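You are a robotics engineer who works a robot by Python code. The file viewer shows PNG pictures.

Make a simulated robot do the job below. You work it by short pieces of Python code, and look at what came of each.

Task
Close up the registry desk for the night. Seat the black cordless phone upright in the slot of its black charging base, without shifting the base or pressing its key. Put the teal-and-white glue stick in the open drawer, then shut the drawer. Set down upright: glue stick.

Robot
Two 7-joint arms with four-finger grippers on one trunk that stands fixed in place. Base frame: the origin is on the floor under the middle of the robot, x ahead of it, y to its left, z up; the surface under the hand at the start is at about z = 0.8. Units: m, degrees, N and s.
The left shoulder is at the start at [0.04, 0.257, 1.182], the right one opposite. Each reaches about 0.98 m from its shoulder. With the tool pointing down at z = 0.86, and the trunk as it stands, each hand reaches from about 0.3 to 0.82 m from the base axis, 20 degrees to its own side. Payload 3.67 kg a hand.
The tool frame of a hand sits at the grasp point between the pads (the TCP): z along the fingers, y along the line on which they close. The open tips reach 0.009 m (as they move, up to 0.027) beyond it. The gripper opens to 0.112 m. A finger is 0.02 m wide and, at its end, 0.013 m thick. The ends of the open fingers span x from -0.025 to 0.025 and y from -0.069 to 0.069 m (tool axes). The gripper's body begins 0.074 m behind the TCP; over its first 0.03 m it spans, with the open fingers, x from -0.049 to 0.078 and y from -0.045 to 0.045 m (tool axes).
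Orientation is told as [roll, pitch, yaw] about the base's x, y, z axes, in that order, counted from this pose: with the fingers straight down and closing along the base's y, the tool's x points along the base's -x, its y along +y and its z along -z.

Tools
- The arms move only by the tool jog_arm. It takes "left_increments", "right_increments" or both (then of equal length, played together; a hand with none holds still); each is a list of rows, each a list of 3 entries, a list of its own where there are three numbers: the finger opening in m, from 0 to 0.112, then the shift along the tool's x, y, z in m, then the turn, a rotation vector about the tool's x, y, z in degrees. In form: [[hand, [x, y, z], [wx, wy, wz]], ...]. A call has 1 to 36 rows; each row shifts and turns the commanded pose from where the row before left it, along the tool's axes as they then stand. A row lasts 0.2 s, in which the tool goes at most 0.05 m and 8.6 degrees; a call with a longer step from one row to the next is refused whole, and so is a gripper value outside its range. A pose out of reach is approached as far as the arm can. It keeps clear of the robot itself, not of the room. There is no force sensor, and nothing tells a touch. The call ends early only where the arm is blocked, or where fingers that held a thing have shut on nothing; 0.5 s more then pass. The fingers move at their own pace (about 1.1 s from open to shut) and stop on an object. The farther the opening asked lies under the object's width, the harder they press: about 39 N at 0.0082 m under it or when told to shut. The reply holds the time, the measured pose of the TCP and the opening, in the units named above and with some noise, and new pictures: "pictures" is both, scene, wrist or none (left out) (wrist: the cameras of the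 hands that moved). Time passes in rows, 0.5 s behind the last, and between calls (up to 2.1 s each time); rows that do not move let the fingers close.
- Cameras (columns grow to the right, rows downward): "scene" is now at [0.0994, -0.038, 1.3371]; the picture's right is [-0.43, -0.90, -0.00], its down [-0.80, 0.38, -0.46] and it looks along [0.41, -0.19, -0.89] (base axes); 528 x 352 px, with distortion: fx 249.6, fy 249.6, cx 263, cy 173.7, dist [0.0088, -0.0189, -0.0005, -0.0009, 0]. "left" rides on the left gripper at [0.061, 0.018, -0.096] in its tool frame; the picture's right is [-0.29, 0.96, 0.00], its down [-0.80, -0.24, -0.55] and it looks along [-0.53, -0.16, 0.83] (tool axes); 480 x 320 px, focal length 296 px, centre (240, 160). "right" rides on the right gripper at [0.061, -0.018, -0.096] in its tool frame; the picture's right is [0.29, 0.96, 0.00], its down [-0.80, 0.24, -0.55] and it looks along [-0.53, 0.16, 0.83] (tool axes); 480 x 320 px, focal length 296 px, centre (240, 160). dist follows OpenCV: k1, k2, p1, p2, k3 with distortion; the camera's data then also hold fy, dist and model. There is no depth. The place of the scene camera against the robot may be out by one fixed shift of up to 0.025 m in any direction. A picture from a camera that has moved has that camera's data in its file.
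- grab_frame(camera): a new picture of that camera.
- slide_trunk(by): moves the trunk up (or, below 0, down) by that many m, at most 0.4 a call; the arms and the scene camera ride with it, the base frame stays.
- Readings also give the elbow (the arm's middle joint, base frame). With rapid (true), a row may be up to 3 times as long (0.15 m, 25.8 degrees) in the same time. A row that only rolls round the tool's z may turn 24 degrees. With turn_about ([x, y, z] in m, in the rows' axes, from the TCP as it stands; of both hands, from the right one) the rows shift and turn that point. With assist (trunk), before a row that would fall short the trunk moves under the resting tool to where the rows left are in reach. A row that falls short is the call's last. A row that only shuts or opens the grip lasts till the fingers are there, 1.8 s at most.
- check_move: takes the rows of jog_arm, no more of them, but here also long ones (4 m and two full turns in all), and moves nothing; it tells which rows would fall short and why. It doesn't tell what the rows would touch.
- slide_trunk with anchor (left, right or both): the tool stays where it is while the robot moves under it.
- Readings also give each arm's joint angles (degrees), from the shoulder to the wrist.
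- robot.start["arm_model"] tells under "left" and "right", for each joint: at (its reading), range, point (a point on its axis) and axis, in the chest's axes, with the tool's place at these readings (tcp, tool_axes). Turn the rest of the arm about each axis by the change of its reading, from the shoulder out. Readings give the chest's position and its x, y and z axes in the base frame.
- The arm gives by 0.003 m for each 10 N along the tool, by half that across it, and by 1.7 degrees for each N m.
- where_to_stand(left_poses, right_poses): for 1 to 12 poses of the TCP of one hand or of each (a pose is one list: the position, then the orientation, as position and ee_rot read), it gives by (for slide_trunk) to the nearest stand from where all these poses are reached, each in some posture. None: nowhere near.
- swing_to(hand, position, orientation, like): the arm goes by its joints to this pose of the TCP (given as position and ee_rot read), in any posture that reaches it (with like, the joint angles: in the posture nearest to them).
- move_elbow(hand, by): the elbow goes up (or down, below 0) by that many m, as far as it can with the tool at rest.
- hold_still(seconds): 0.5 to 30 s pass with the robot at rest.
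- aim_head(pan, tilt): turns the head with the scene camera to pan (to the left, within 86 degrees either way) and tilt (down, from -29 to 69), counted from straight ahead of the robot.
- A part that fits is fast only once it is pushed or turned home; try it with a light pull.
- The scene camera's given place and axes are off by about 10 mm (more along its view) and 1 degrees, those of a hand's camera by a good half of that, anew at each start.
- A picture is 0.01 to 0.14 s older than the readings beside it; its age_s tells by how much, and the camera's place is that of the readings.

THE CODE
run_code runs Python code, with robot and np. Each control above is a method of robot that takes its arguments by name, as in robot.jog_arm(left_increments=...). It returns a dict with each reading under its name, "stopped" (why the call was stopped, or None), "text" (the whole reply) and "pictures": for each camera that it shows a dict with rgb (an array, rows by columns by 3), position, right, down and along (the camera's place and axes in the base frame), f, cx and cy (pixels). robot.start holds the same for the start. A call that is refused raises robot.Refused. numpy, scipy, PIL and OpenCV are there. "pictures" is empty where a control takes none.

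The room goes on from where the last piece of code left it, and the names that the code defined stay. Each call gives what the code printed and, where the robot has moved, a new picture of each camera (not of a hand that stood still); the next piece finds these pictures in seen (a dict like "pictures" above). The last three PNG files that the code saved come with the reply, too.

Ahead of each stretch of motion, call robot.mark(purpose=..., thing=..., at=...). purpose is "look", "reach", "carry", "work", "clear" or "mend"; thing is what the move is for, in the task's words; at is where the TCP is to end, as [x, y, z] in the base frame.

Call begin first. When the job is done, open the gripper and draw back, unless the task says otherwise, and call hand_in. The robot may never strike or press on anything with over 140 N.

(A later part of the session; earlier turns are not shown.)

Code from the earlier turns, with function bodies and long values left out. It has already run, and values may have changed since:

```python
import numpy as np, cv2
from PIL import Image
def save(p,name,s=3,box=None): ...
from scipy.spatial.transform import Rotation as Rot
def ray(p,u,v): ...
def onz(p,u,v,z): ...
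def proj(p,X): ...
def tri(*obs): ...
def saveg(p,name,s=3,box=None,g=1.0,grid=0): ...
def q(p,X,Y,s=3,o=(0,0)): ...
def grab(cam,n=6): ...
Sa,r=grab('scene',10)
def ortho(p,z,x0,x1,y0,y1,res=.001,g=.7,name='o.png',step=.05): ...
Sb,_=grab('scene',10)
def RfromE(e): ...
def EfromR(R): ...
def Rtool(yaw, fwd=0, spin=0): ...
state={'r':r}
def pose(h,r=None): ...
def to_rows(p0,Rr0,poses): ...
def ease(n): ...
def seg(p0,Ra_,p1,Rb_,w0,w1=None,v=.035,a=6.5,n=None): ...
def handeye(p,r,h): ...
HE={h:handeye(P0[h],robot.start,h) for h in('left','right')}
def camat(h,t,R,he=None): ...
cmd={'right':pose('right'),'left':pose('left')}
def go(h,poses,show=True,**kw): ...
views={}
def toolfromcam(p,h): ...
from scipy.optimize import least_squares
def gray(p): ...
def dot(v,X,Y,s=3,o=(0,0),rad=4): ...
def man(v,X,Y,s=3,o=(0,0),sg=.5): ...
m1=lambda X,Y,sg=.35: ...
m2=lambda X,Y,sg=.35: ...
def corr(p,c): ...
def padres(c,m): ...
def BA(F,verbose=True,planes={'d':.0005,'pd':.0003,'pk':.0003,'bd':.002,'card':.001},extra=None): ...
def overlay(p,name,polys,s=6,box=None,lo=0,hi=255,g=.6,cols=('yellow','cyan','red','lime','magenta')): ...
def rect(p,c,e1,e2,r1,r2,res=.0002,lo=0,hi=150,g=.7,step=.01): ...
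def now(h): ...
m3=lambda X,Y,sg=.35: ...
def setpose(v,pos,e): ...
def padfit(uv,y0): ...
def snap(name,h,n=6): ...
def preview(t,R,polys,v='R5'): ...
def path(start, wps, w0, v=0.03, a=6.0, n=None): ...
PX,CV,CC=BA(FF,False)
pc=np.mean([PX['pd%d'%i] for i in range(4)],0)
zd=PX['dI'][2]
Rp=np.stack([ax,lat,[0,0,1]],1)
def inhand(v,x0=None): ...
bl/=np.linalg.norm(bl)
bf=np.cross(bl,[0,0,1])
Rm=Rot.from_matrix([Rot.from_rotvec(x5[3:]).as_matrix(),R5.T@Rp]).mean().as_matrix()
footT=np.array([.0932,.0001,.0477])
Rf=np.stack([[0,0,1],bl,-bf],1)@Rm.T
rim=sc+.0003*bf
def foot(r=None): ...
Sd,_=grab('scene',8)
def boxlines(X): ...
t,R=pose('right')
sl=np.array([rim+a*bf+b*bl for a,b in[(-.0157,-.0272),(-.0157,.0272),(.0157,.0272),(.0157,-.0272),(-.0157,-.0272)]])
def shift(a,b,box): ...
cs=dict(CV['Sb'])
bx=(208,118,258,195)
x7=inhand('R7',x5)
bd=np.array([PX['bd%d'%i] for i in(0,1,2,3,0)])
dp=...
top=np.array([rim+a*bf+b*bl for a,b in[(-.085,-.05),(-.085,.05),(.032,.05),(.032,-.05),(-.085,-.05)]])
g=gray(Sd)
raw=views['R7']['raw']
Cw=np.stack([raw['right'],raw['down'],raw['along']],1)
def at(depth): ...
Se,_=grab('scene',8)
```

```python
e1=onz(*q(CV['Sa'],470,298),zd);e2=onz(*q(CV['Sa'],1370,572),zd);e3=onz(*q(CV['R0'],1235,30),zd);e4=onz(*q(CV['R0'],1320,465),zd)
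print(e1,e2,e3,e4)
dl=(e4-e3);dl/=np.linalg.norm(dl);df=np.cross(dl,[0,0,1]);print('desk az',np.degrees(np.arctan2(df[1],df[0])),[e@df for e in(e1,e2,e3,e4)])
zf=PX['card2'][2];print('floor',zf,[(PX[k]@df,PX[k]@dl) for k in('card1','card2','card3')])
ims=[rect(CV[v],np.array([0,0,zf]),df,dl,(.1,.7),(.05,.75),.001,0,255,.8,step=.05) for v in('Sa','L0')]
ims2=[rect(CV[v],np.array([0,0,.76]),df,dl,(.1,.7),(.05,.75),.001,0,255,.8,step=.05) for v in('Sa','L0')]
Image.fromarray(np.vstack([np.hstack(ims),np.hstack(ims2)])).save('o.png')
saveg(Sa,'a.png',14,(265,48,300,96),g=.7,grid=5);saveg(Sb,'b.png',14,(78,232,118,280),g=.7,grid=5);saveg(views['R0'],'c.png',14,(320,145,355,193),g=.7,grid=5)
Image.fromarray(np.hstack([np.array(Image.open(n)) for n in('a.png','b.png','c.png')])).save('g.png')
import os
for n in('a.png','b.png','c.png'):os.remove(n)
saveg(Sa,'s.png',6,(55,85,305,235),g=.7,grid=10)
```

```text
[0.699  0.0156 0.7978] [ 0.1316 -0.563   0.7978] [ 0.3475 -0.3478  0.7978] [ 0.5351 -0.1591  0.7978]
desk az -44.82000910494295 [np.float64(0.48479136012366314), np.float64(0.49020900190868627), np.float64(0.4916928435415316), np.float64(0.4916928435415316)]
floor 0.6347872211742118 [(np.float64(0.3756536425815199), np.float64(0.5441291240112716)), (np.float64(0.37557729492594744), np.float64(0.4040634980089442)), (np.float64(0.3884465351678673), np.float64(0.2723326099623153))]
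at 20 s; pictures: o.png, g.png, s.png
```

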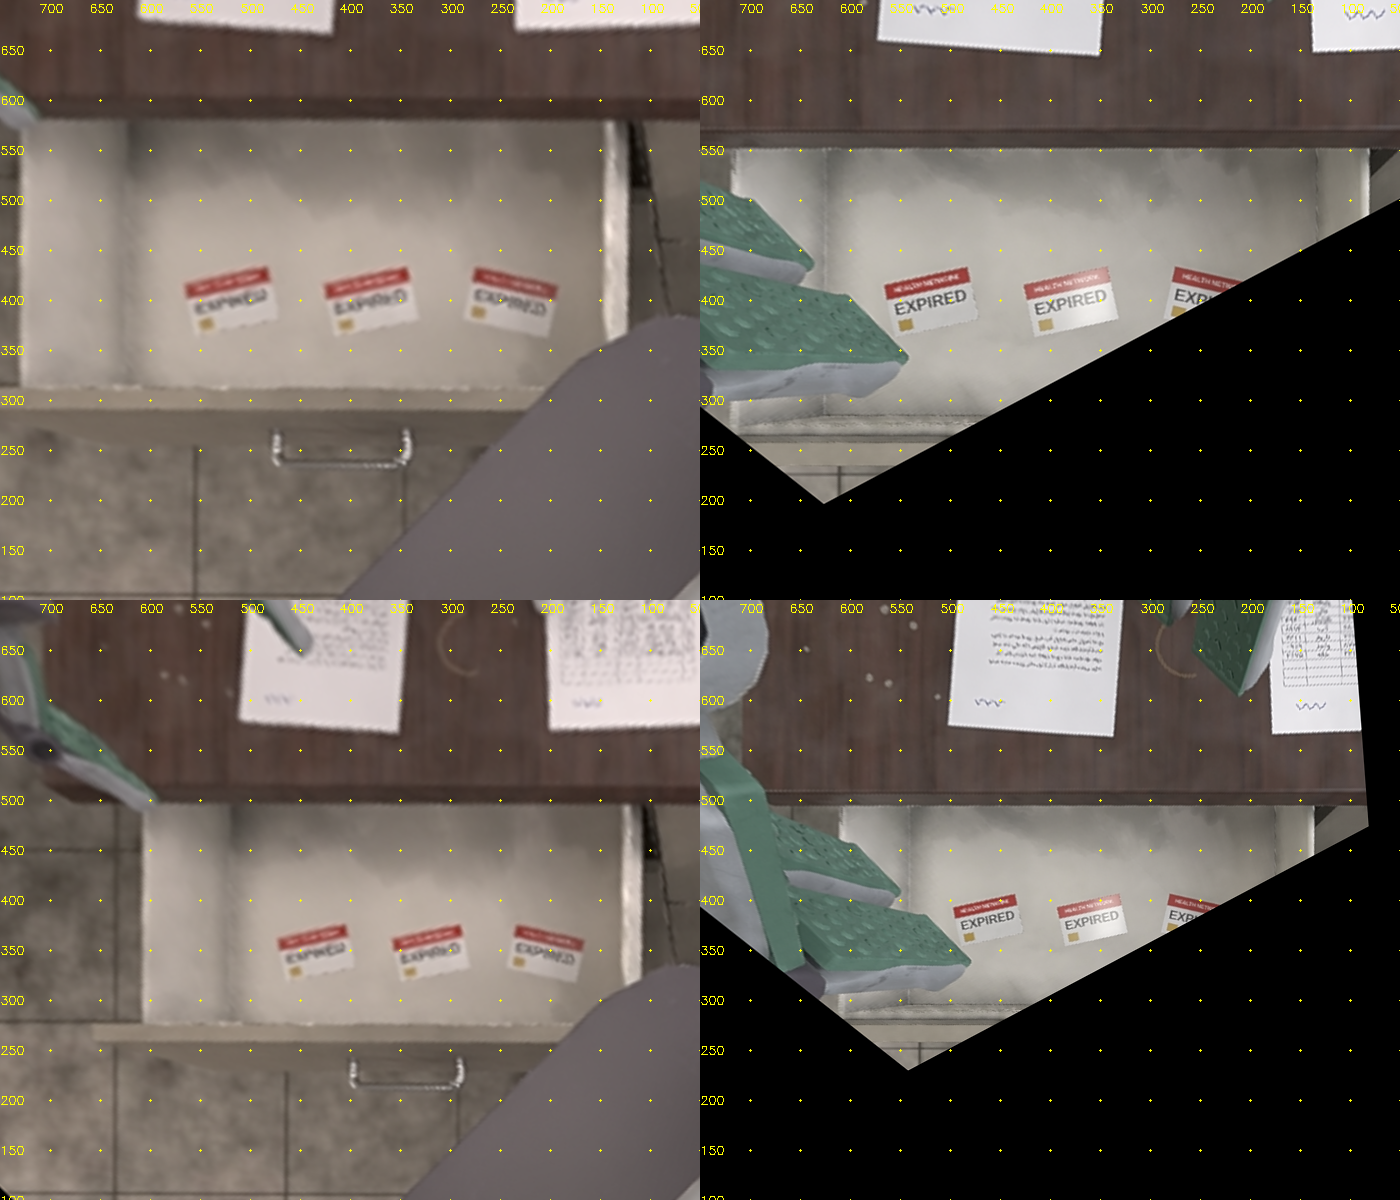

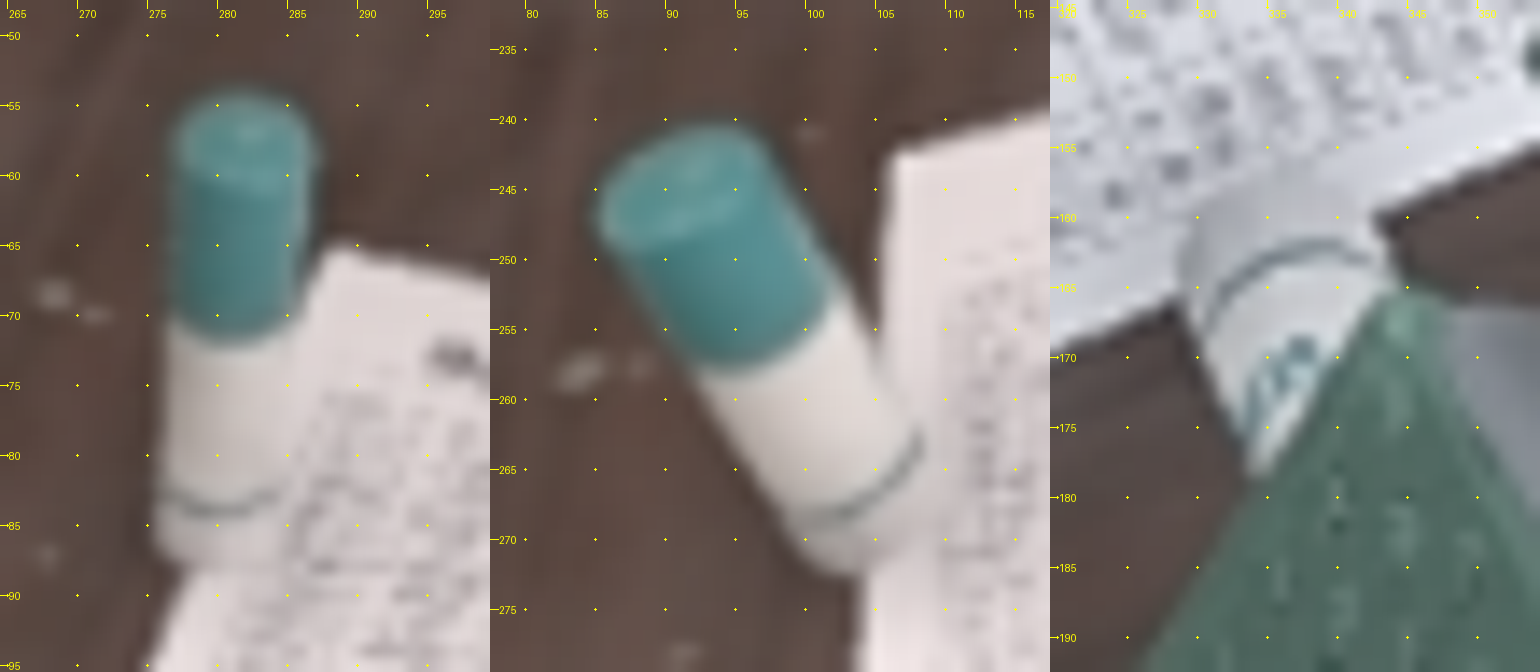

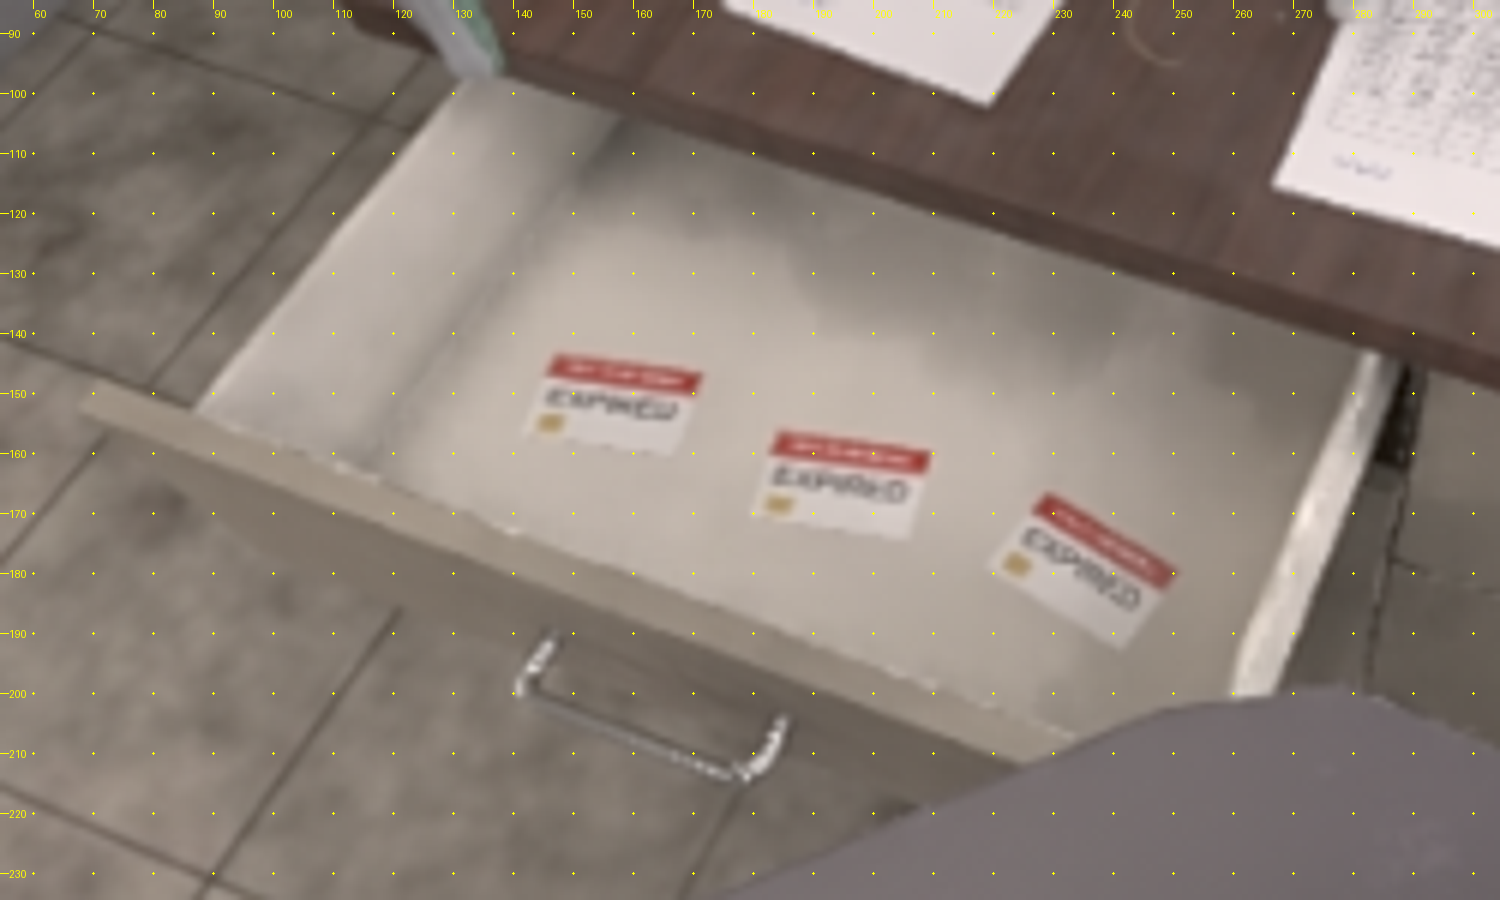

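```python
gb=np.mean([onz(CV['Sa'],280.2,85,zd),onz(CV['Sb'],104.3,267.5,zd),onz(CV['R0'],335.5,162.5,zd)],0)
print([onz(CV['Sa'],280.2,85,zd),onz(CV['Sb'],104.3,267.5,zd),onz(CV['R0'],335.5,162.5,zd)])
for v,uv in(('Sa',(282,57.3)),('Sb',(90.8,244.8))):
    s=least_squares(lambda h:proj(CV[v],gb+[0,0,h[0]])[0]-uv,[.1]);print(v,s.x,s.fun)
print('plant pot',onz(CV['Sb'],408,205,.86),onz(CV['Sb'],408,205,.88))
def D(f,l,z): return f*df+l*dl+np.array([0,0,z])
Rs=Rtool(-30,0)
t0,R0_=pose('right')
back=t0-.07*bf+[0,0,.015]
PR=path((t0,R0_),[(back,Rtool(-45,72),.08),([.485,-.60,1.0],Rtool(-40,36),.08),(gb+[0,0,.19],Rs,.07)],.08,v=.035,a=6.3)
print(len(PR))
extra=[(gb+[0,0,.09],Rs,.07),(gb+[0,0,.16],Rs,.02),(D(.365,.31,.95),Rs,.02),(D(.365,.31,.725),Rs,.02)]
print(robot.check_move(right_increments=to_rows(t0,R0_,PR+extra))['text'])
Rl=Rtool(-45,55)
print(D(.365,.31,.725),D(.19,.49,.72),D(.48,.49,.72))
print(robot.check_move(left_increments=to_rows(*pose('left'),[(D(.19,.49,.88),Rtool(-35,40),.0),(D(.19,.49,.72),Rl,0),(D(.49,.49,.72),Rl,0)]))['text'])
```

```text
[array([ 0.6056, -0.3307,  0.7978]), array([ 0.6095, -0.33  ,  0.7978]), array([ 0.6047, -0.3289,  0.7978])]
Sa [0.0936] [0.2368 0.0209]
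Sb [0.0954] [ 0.4377 -0.2579]
plant pot [-0.1262 -0.8486  0.86  ] [-0.1186 -0.8214  0.88  ]
17
right hand would fall short: row 20, 21 (row 20: the arm would meet the other arm; short by 0.097 m and 0.0 degrees; another posture of the arm reaches the last pose; with assist the robot looks for a place from which the rows are in reach)
[ 0.4774 -0.0374  0.725 ] [0.4802 0.2136 0.72  ] [0.6859 0.0092 0.72  ]
every row is in reach
at 20 s; pictures: scene
```

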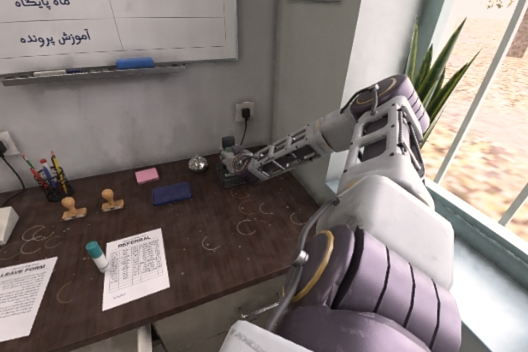

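```python
cmd['right']=pose('right');t0,R0_=cmd['right']
back=t0-.075*bf+[0,0,.022]
robot.mark(purpose='clear',thing='black cordless phone',at=[float(x) for x in back])
t1=t0+[0,0,.002]
rows=[(t1,R0_,.034),(t1,R0_,.075)]+path((t1,R0_),[(t0-.04*bf+[0,0,.008],R0_,.075),(back,Rtool(-45,62),.075)],.075,v=.018,a=4)
r=go('right',rows)
p=snap('R10','right');saveg(p,'r.png',3,g=.55)
Se,_=grab('scene',8);saveg(Se,'s.png',10,(190,110,290,210),g=.55)
```

```text
stopped: None | t 21.7 pos [ 0.4438 -0.7694  0.9311] rot [0.4, -62.1, -45.1] w 0.0756 
 joints [22.6, 115.9, -63.4, 111.8, 3.1, -37.3, 125.4] elbow [0.0069, -0.5887, 1.307] chest [0.005, -0.0026, 1.1812]
 err mm [ 1.1  0.3 -3.8] deg [ 0.06 -0.2   0.25]
at 22 s; pictures: scene, right, r.png, s.png
```

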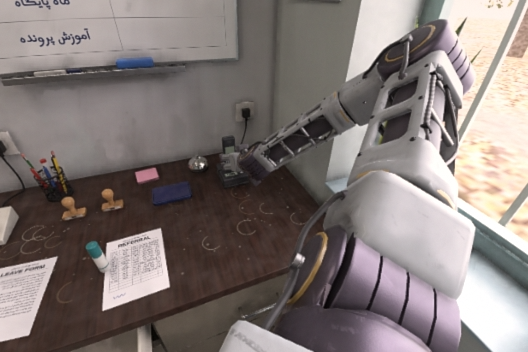

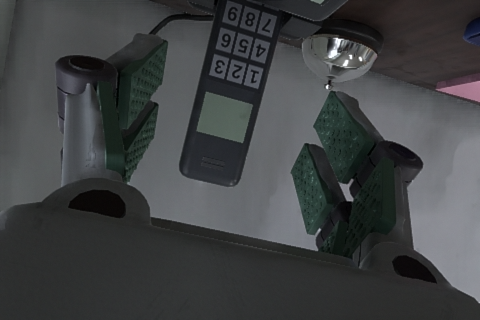

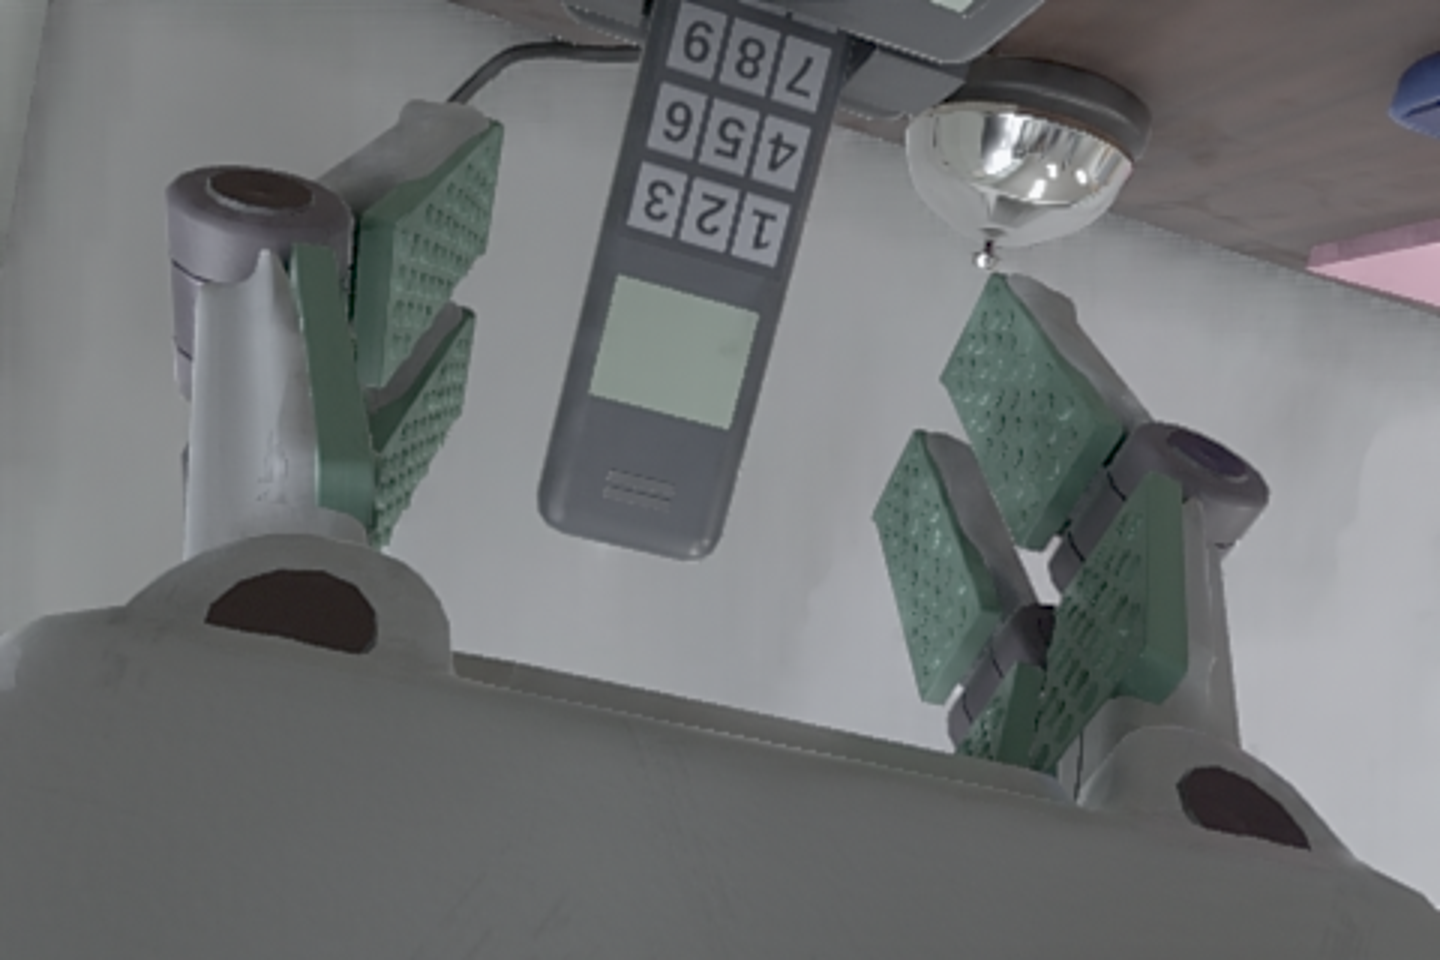

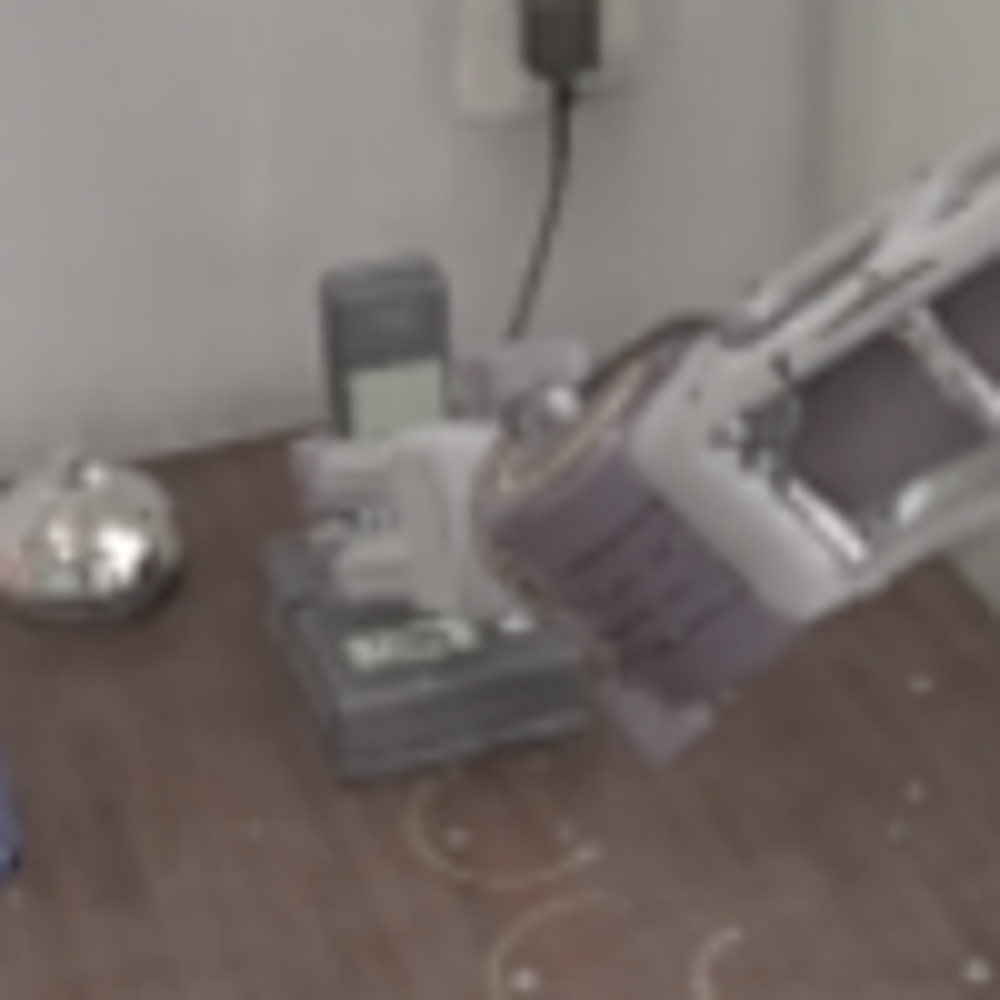

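```python
c10=corr(views['R10'],CC['right'])
ks=dict(pd0=(618,274),pd1=(760,312),pd2=(728,431),pd3=(588,392),pk3=(625,224),pk1=(774,268),pk6=(647,144),pk4=(811,122))
M=np.array([Rp.T@(PX[k]-pc) for k in ks]);U=np.array(list(ks.values()))/3-.5
Rup=np.stack([[0,0,1],bl,-bf],1)
s=least_squares(lambda x:(proj(c10,x[:3]+M@(Rot.from_rotvec(x[3:]).as_matrix()@Rup).T)-U).ravel(),np.r_[rim+[0,0,.08],0,0,0])
d=s.x[:3]+Rot.from_rotvec(s.x[3:]).as_matrix()@Rup@[-.111,0,-.0132]-rim
print('foot',d@bf,d@bl,d[2],'tilt',np.degrees(s.x[3:]))
cmd['right']=pose('right')
pre=gb+[0,0,.165]
PR=path(cmd['right'],[([.465,-.63,.985],Rtool(-41,38),.075),([.575,-.39,.99],Rtool(-32,6),.075),(pre,Rs,.075)],.075,v=.036,a=6.3)
print(len(PR),robot.check_move(right_increments=to_rows(*cmd['right'],PR))['text'])
robot.mark(purpose='reach',thing='teal-and-white glue stick',at=[float(x) for x in gb+[0,0,.088]])
r=go('right',PR)
p=snap('R11','right');saveg(p,'r.png',3,g=.7)
Se,_=grab('scene',8);saveg(Se,'s.png',10,(190,110,290,210),g=.55)
print('head shift',shift(Sd,Se,(240,190,300,240)),'base',shift(Sd,Se,(216,172,244,190)))
```

```text
foot -0.004847041410746388 0.00016613366671860633 -0.03258116682092038 tilt [2.2088 1.8719 3.9843]
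14 every row is in reach
stopped: None | t 25.6 pos [ 0.6076 -0.3289  0.9632] rot [-0.2, -0.2, -30.0] w 0.0756 
 joints [-48.3, 138.5, 31.7, 92.9, 121.2, -64.5, 58.4] elbow [0.2625, -0.4739, 1.3475] chest [0.0053, -0.0027, 1.182]
 err mm [1.  1.  0.4] deg [-0.27 -0.07 -0.  ]
head shift (0.248, array([ -6.4487, -11.9493], dtype=float32)) base (0.905, array([0.2413, 0.2178], dtype=float32))
at 26 s; pictures: scene, right, r.png, s.png
```

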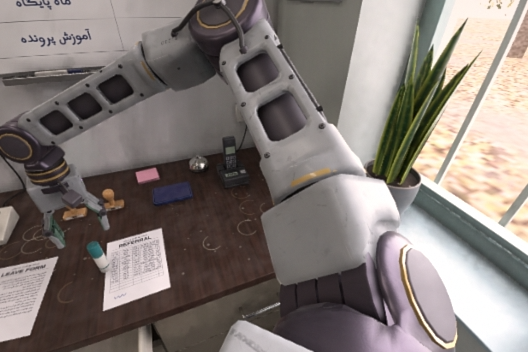

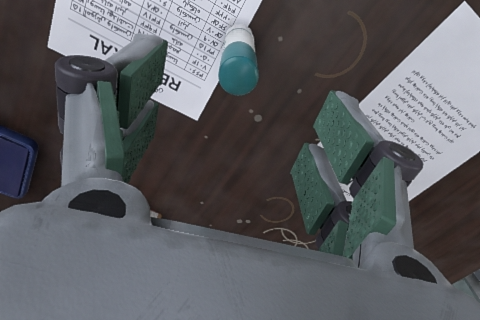

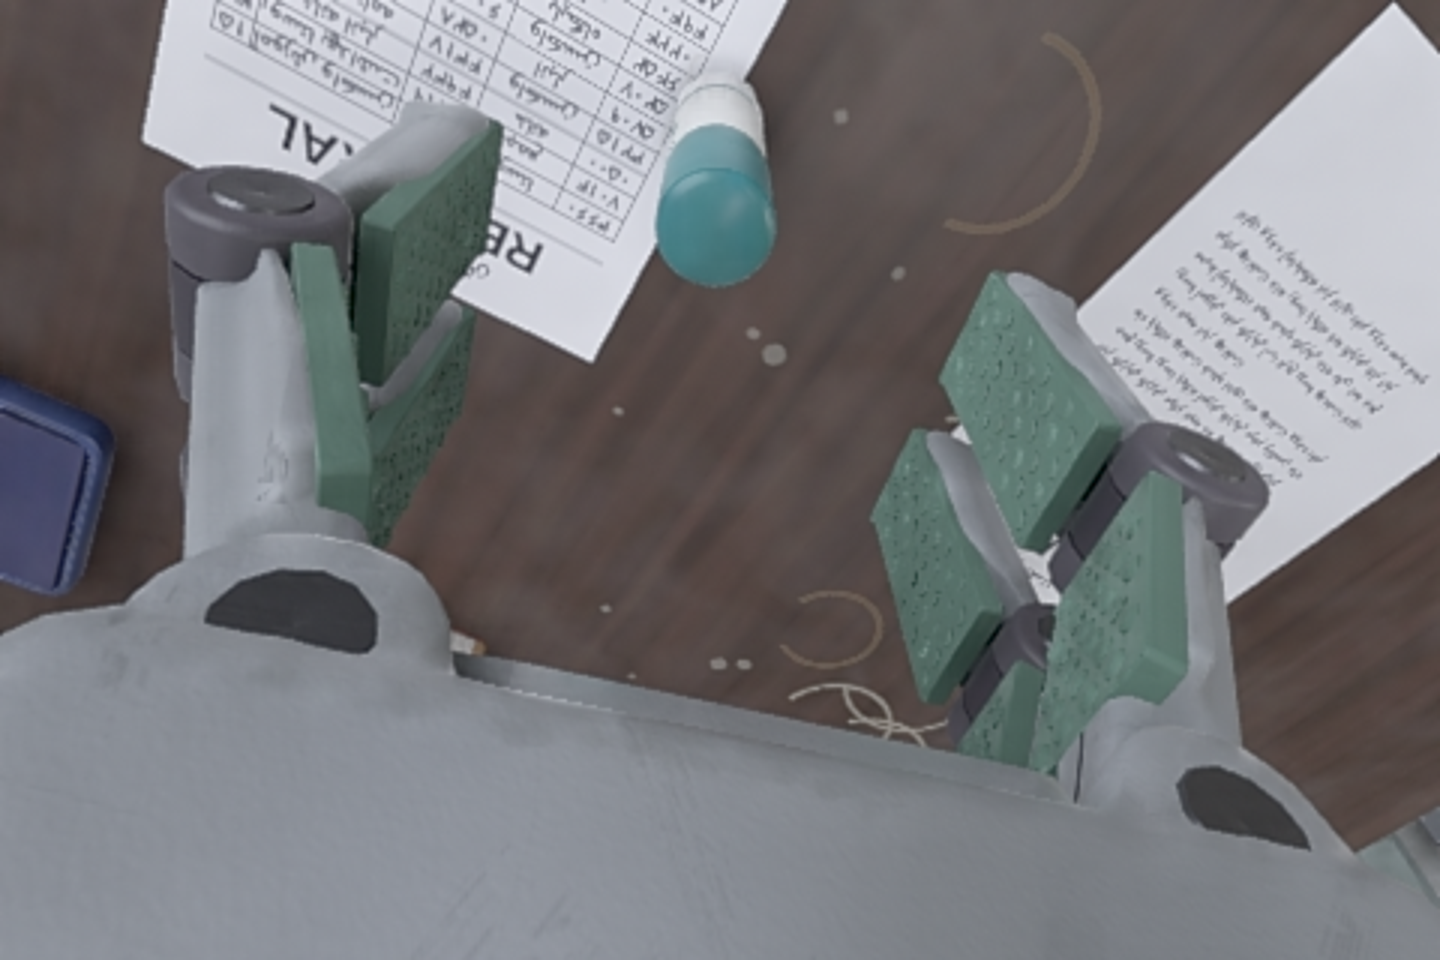

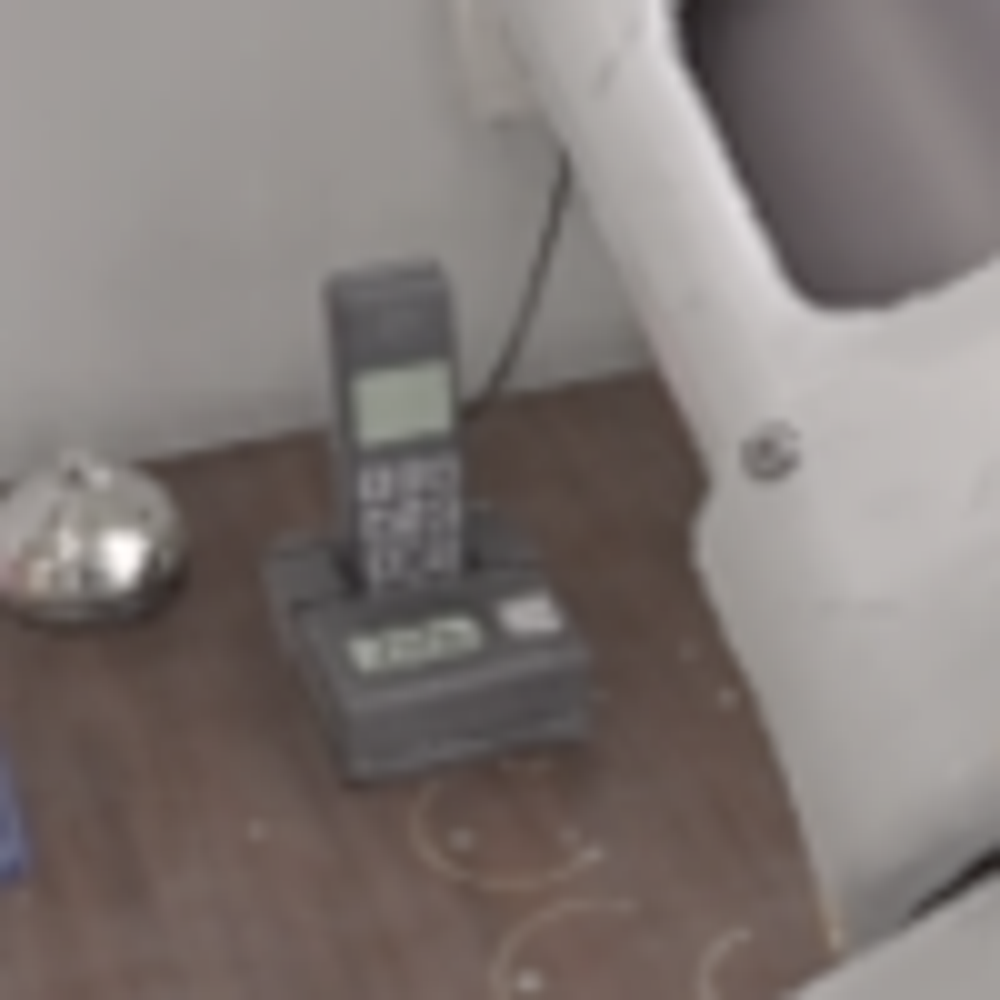

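```python
c11=corr(views['R11'],CC['right'])
for k,a in dict(drefTR=(141,141),drefTL=(593,364),dlvBR=(1394,2),dlvTR=(950,435)).items():print(k,proj(c11,PX[k])[0]-man('R11',*a)[1:3])
gt,e=tri(q(c11,716,227),(CV['Sa'],282,57.3),(CV['Sb'],90.8,244.8));print(gt,e,gt[2]-zd)
print('dia',np.linalg.norm(onz(*q(c11,656,227),gt[2])-onz(*q(c11,776,227),gt[2])))
th=np.linspace(0,2*np.pi,40)
def circ(c,rad): return c+rad*np.c_[np.cos(th),np.sin(th),0*th]
gb=gt.copy();gb[2]=zd
overlay(c11,'o.png',[circ(gt,.0125),circ(gb,.0125)],10,(200,10,280,110),g=.8)
```

```text
drefTR [-0.5135  1.336 ]
drefTL [-0.7263  0.0628]
dlvBR [0.6388 1.037 ]
dlvTR [-24.041  25.058]
[ 0.6028 -0.3275  0.8959] [array([0.9, 0.5]), array([ 0.2, -0.3]), array([0.2, 0.3])] 0.09804601428601589
dia 0.02419451281223084
at 26 s; pictures: o.png
```

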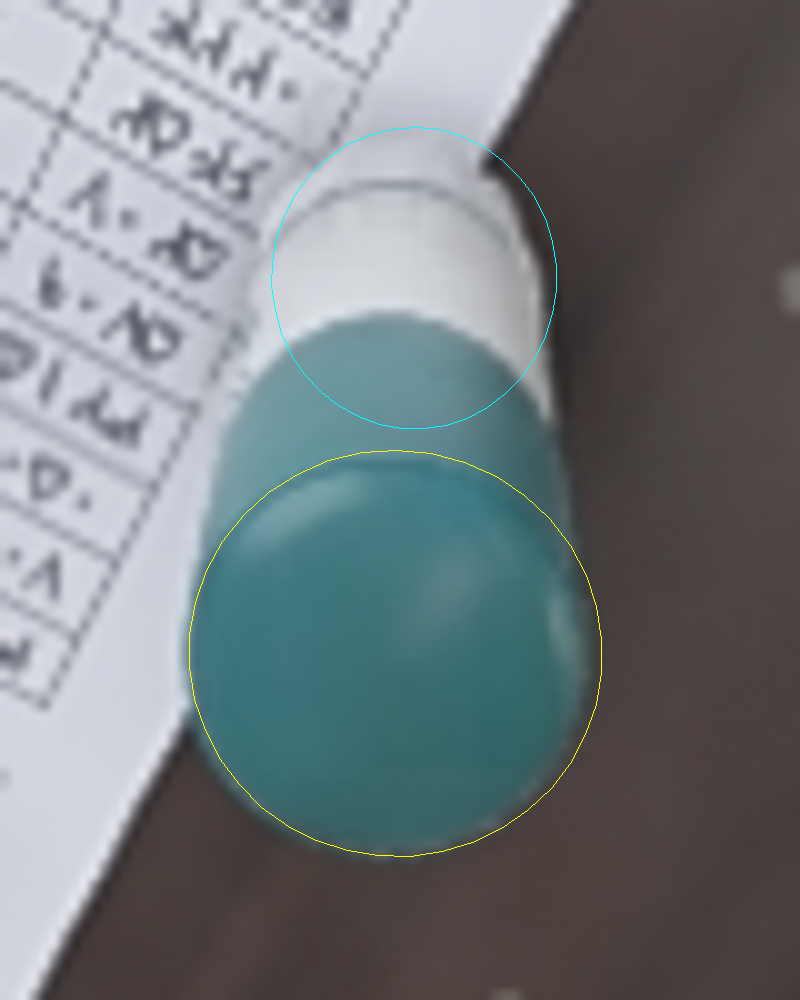

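```python
s=least_squares(lambda x:np.r_[proj(c11,[x[0],x[1],zd+x[2]])[0]-[238,75],(proj(c11,[x[0],x[1],zd])[0]-[238.7,39.8])*.6,(x[2]-.094)/.003*.5],[.603,-.328,.094]);print(s.x,s.fun)
gb=np.array([s.x[0],s.x[1],zd]);tg2=gb+[0,0,.079]
cmd['right']=pose('right')
robot.mark(purpose='reach',thing='teal-and-white glue stick',at=[float(x) for x in tg2])
r=go('right',path(cmd['right'],[(tg2+[0,0,.045],Rs,.065),(tg2,Rs,.052)],.075,v=.018))
p=snap('R12','right');c12=corr(p,CC['right']);gt=gb+[0,0,s.x[2]]
t,R=pose('right')
overlay(c12,'o.png',[circ(gt,.0125),circ(gb,.0125),[t-.02*R[:,2],t+.079*R[:,2]]],4,(120,30,380,280),g=.8);
```

```text
[ 0.6041 -0.3288  0.0925] [-0.2914  0.0605  0.6845 -0.1303 -0.2532]
stopped: None | t 27.0 pos [ 0.6045 -0.329   0.8758] rot [0.2, 0.3, -29.9] w 0.0515 
 joints [-57.0, 139.6, 30.7, 91.9, 118.6, -56.1, 59.4] elbow [0.2873, -0.4725, 1.3091] chest [0.0053, -0.0028, 1.182]
 err mm [ 0.4 -0.2 -1. ] deg [0.32 0.16 0.1 ]
at 27 s; pictures: scene, right, o.png
```

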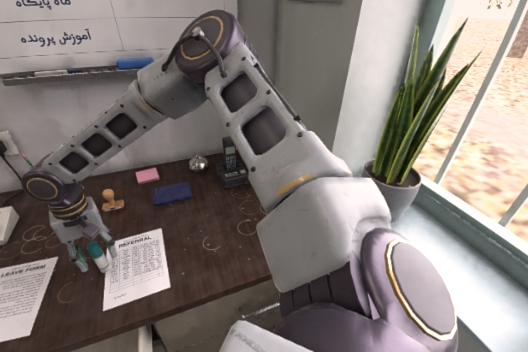

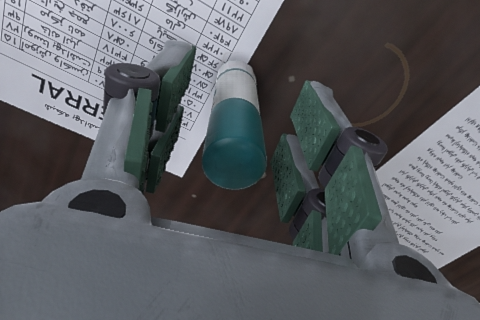

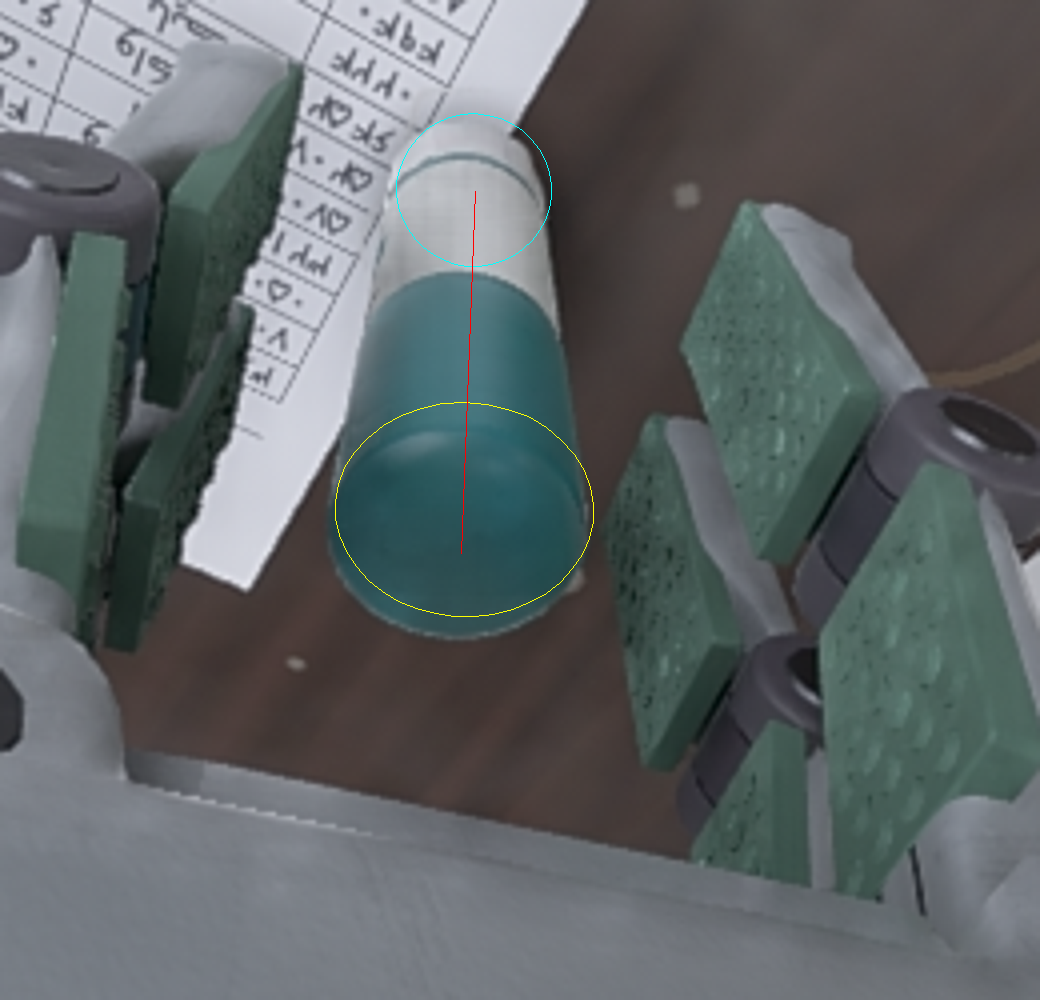

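```python
cmd['right']=pose('right');t,R=cmd['right']
r=go('right',[(t,R,.017),(t,R,.017)])
p=snap('R13','right');tgrip=pose('right')
overlay(corr(p,CC['right']),'o.png',[circ(gt,.0125),circ(gb,.0125)],3,(120,30,380,280),g=.8)
robot.mark(purpose='look',thing='open drawer',at=[float(x) for x in t])
r=robot.aim_head(pan=8,tilt=56);state['r']=r
Sf,_=grab('scene',8);Sf['hand']='scene';views['Sf']=Sf;saveg(Sf,'s.png',3,g=.75)
```

```text
stopped: None | t 28.2 pos [ 0.6041 -0.3295  0.8758] rot [-0.1, 0.2, -30.0] w 0.0232 
 joints [-56.8, 139.7, 30.5, 92.2, 118.3, -56.1, 59.8] elbow [0.2868, -0.4749, 1.3127] chest [0.0054, -0.0028, 1.182]
 err mm [-0.4 -0.5  0. ] deg [-0.31  0.06 -0.1 ]
at 30 s; pictures: scene, right, o.png, s.png
```

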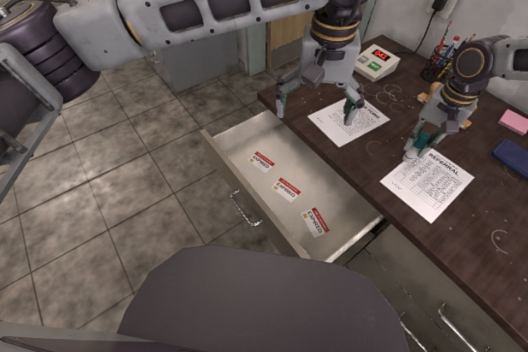

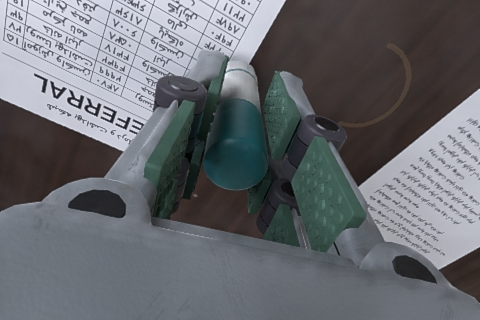

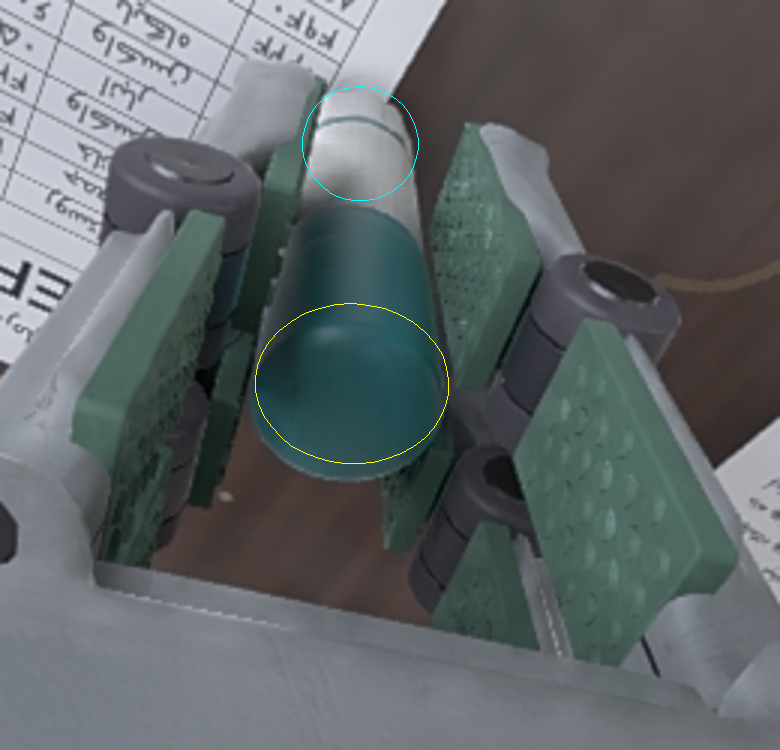

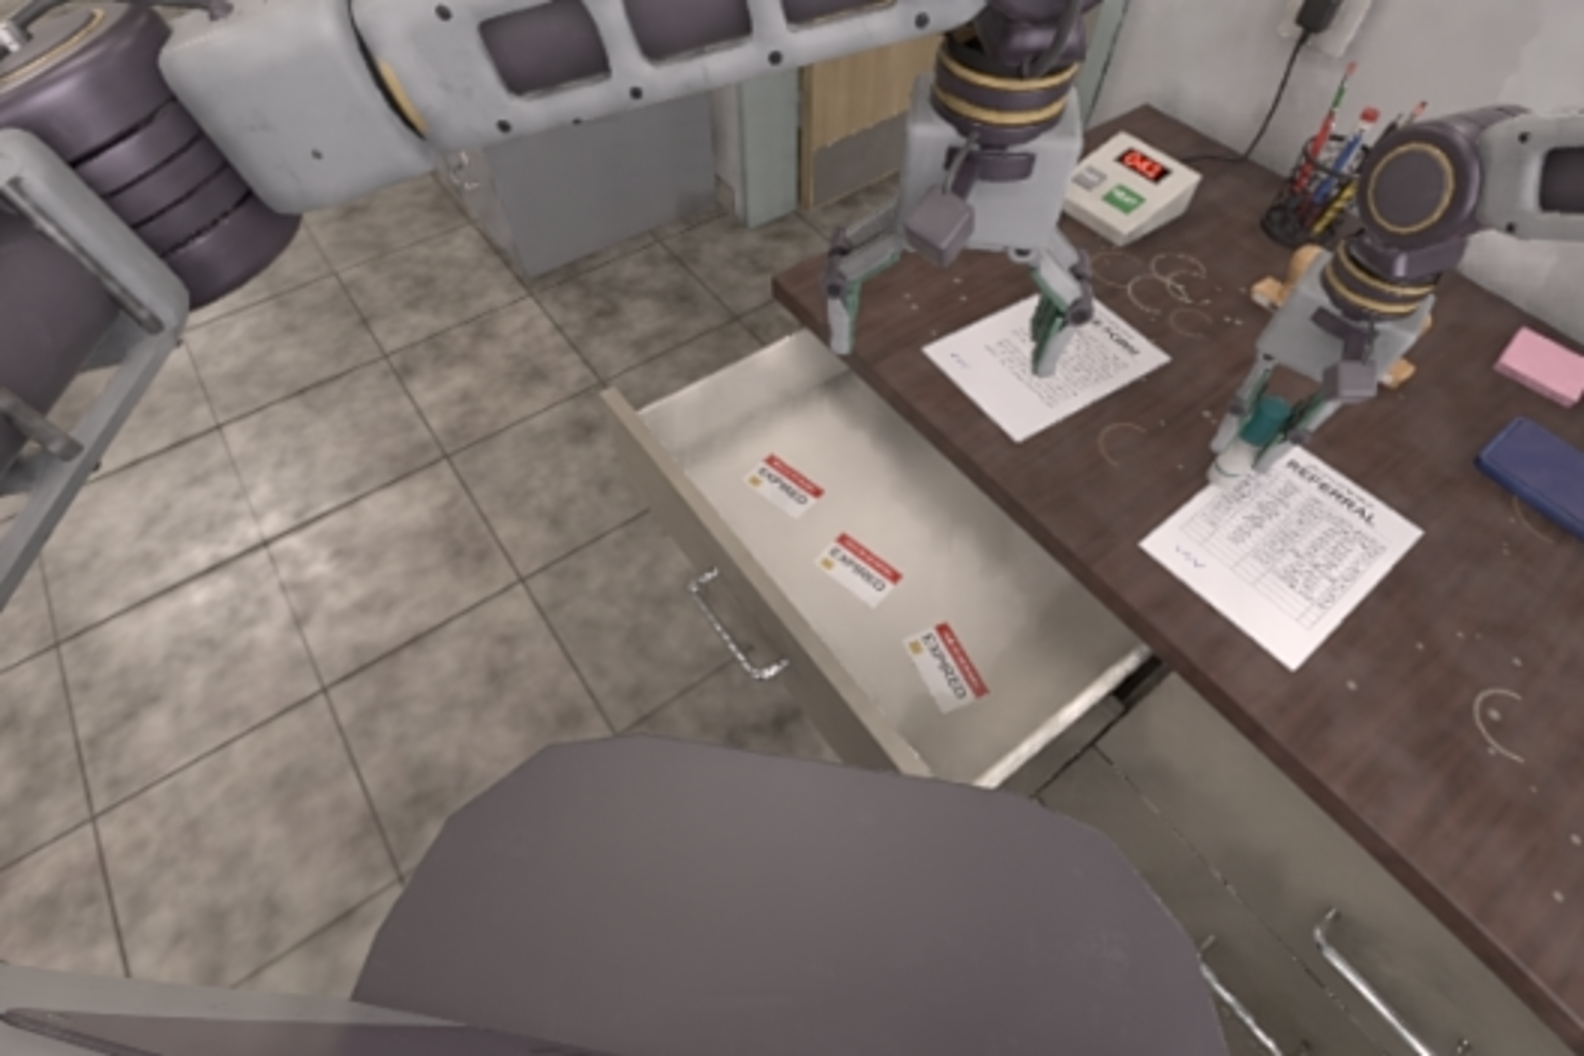

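```python
cmd['right']=pose('right');cmd['left']=pose('left')
t,R=cmd['right'];Rd=Rtool(0,0)
N=16
PRr=path(cmd['right'],[(t+[-.003,.005,.045],Rtool(-29,0),.017),(D(.48,.26,.935),Rtool(-12,0),.017),(D(.375,.305,.88),Rtool(-2,0),.017),(D(.365,.31,.80),Rd,.017)],.017,n=N)
PLl=path(cmd['left'],[(D(.21,.47,.90),Rtool(-30,35),.05),(D(.19,.49,.72),Rl,.014)],.112,n=14)
PLl+= [PLl[-1]]*(N-14)
for P_,h in((PRr,'right'),(PLl,'left')):
    rows=to_rows(*cmd[h],P_);print(max(np.linalg.norm(x[1]) for x in rows),max(np.linalg.norm(x[2]) for x in rows))
print([np.round([x[0]@df,x[0]@dl,x[0][2]],3).tolist() for x in PRr])
print(robot.check_move(right_increments=to_rows(*cmd['right'],PRr+[(D(.365,.31,.71),Rd,.017)]),left_increments=to_rows(*cmd['left'],PLl+[PLl[-1]]))['text'])
```

```text
0.04240657980718907 3.6956274317632323
0.03903206608526519 6.514612167323483
[[0.66, 0.192, 0.896], [0.657, 0.193, 0.917], [0.65, 0.195, 0.923], [0.633, 0.201, 0.927], [0.605, 0.212, 0.93], [0.569, 0.225, 0.933], [0.529, 0.241, 0.934], [0.492, 0.255, 0.935], [0.46, 0.268, 0.933], [0.425, 0.283, 0.921], [0.395, 0.296, 0.904], [0.377, 0.304, 0.885], [0.371, 0.307, 0.866], [0.367, 0.309, 0.842], [0.366, 0.31, 0.819], [0.365, 0.31, 0.8]]
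right hand would fall short: row 11, 12, 13, 14, 15, 16, 17 (row 11: joint 1, 2 at its end (1 is at the shoulder); short by 0.03 m and 2.0 degrees; another posture of the arm reaches the last pose; with assist the robot looks for a place from which the rows are in reach)
at 30 s; pictures: scene
```

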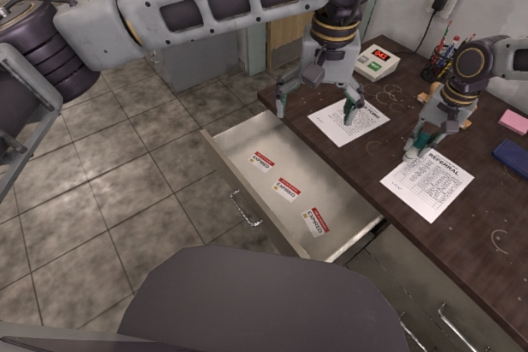

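```python
AM=robot.start['arm_model']
def fk(h,qd,r=None,pts=False):
    r=r or state['r'];m=AM[h];Rt=np.eye(3);tt=np.zeros(3);P_=[]
    for i in range(7):
        a=np.array(m['axis'][i],float);a/=np.linalg.norm(a);p=np.array(m['point'][i]);P_.append(Rt@p+tt)
        Ri=Rot.from_rotvec(a*np.radians(qd[i]-m['at'][i])).as_matrix()
        tt=tt+Rt@(p-Ri@p);Rt=Rt@Ri
    C=np.array(r['chest axes']).T;c=np.array(r['chest position'])
    t=c+C@(Rt@np.array(m['tcp'])+tt);R=C@Rt@np.array(m['tool_axes']).T
    return (t,R,c+np.array(P_)@C.T) if pts else (t,R)
q0=np.array(state['r']['right_joint angles']);print(fk('right',q0,pts=True))
def ik(h,t,R,qs,margin=0):
    rg=np.array(AM[h]['range'])
    def f(qd):
        a,b=fk(h,qd);return np.r_[(a-t)*1e3,Rot.from_matrix(b@R.T).as_rotvec(degrees=True)*10,(qd-qs)*.005]
    s=least_squares(f,np.clip(qs,rg[:,0]+margin+.01,rg[:,1]-margin-.01),bounds=(rg[:,0]+margin,rg[:,1]-margin));return s.x,np.linalg.norm(s.fun[:6])
for f_,l_ in((.365,.31),(.34,.25),(.335,.22),(.335,.20),(.40,.24),(.39,.17)):
    for z in(.88,.92,.96,1.0):
        qq,e=ik('right',D(f_,l_,z),Rtool(-45,0),q0,1);print(f_,l_,z,np.round(qq),round(e,1))
for z in(.95,.72):
    qq,e=ik('right',D(.365,.31,z),Rd,np.array([90,40,-80,90,90,-90,70.]));print('other',np.round(qq),round(e,1))
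```

```text
(array([ 0.5992, -0.3282,  0.8805]), array([[-0.8663,  0.4996,  0.0011],
       [ 0.4996,  0.8663, -0.0032],
       [-0.0026, -0.0022, -1.    ]]), array([[ 0.0408, -0.1812,  1.1831],
       [ 0.0407, -0.2567,  1.1831],
       [ 0.1082, -0.3249,  1.2271],
       [ 0.2894, -0.4714,  1.3122],
       [ 0.4031, -0.4393,  1.2536],
       [ 0.5989, -0.3275,  1.102 ],
       [ 0.599 , -0.3277,  1.047 ]]))
0.365 0.31 0.88 [-65. 146.  56. 117. 101. -62. 119.] 59.9
0.365 0.31 0.92 [-65. 146.  60. 116. 103. -67. 119.] 45.2
0.365 0.31 0.96 [-65. 146.  65. 114. 105. -72. 118.] 33.3
0.365 0.31 1.0 [-65. 146.  70. 113. 107. -77. 118.] 24.5
0.34 0.25 0.88 [-65. 146.  55. 123.  97. -61. 126.] 24.3
0.34 0.25 0.92 [-65. 146.  60. 122. 100. -66. 126.] 8.4
0.34 0.25 0.96 [-63. 146.  63. 122. 104. -70. 125.] 0.0
0.34 0.25 1.0 [-57. 146.  64. 121. 111. -71. 123.] 0.0
0.335 0.22 0.88 [-65. 146.  54. 126.  95. -61. 130.] 5.4
0.335 0.22 0.92 [-60. 146.  55. 127. 101. -63. 128.] 0.0
0.335 0.22 0.96 [-53. 146.  55. 127. 108. -64. 125.] 0.0
0.335 0.22 1.0 [-47. 146.  55. 127. 115. -65. 121.] 0.0
0.335 0.2 0.88 [-62. 146.  51. 129.  95. -58. 131.] 0.0
0.335 0.2 0.92 [-55. 146.  50. 130. 103. -59. 127.] 0.0
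0.335 0.2 0.96 [-48. 146.  50. 131. 111. -60. 124.] 0.0
0.335 0.2 1.0 [-41. 146.  50. 130. 118. -61. 120.] 0.0
0.4 0.24 0.88 [-63. 146.  50. 118. 100. -59. 118.] 0.0
0.4 0.24 0.92 [-57. 146.  49. 119. 106. -60. 116.] 0.0
0.4 0.24 0.96 [-51. 146.  49. 119. 112. -62. 113.] 0.0
0.4 0.24 1.0 [-46. 146.  49. 119. 118. -64. 110.] 0.0
0.39 0.17 0.88 [-49. 146.  35. 130. 102. -48. 120.] 0.0
0.39 0.17 0.92 [-42. 146.  34. 131. 110. -50. 115.] 0.0
0.39 0.17 0.96 [-35. 146.  34. 131. 117. -52. 111.] 0.0
0.39 0.17 1.0 [-29. 146.  34. 131. 125. -55. 106.] 0.0
other [ 86.  33. -87. 109.  87. -92.  77.] 0.0
other [ 69.  28. -99.  97.  68. -74.  74.] 0.0
at 30 s; pictures: none, as the robot has not moved
```

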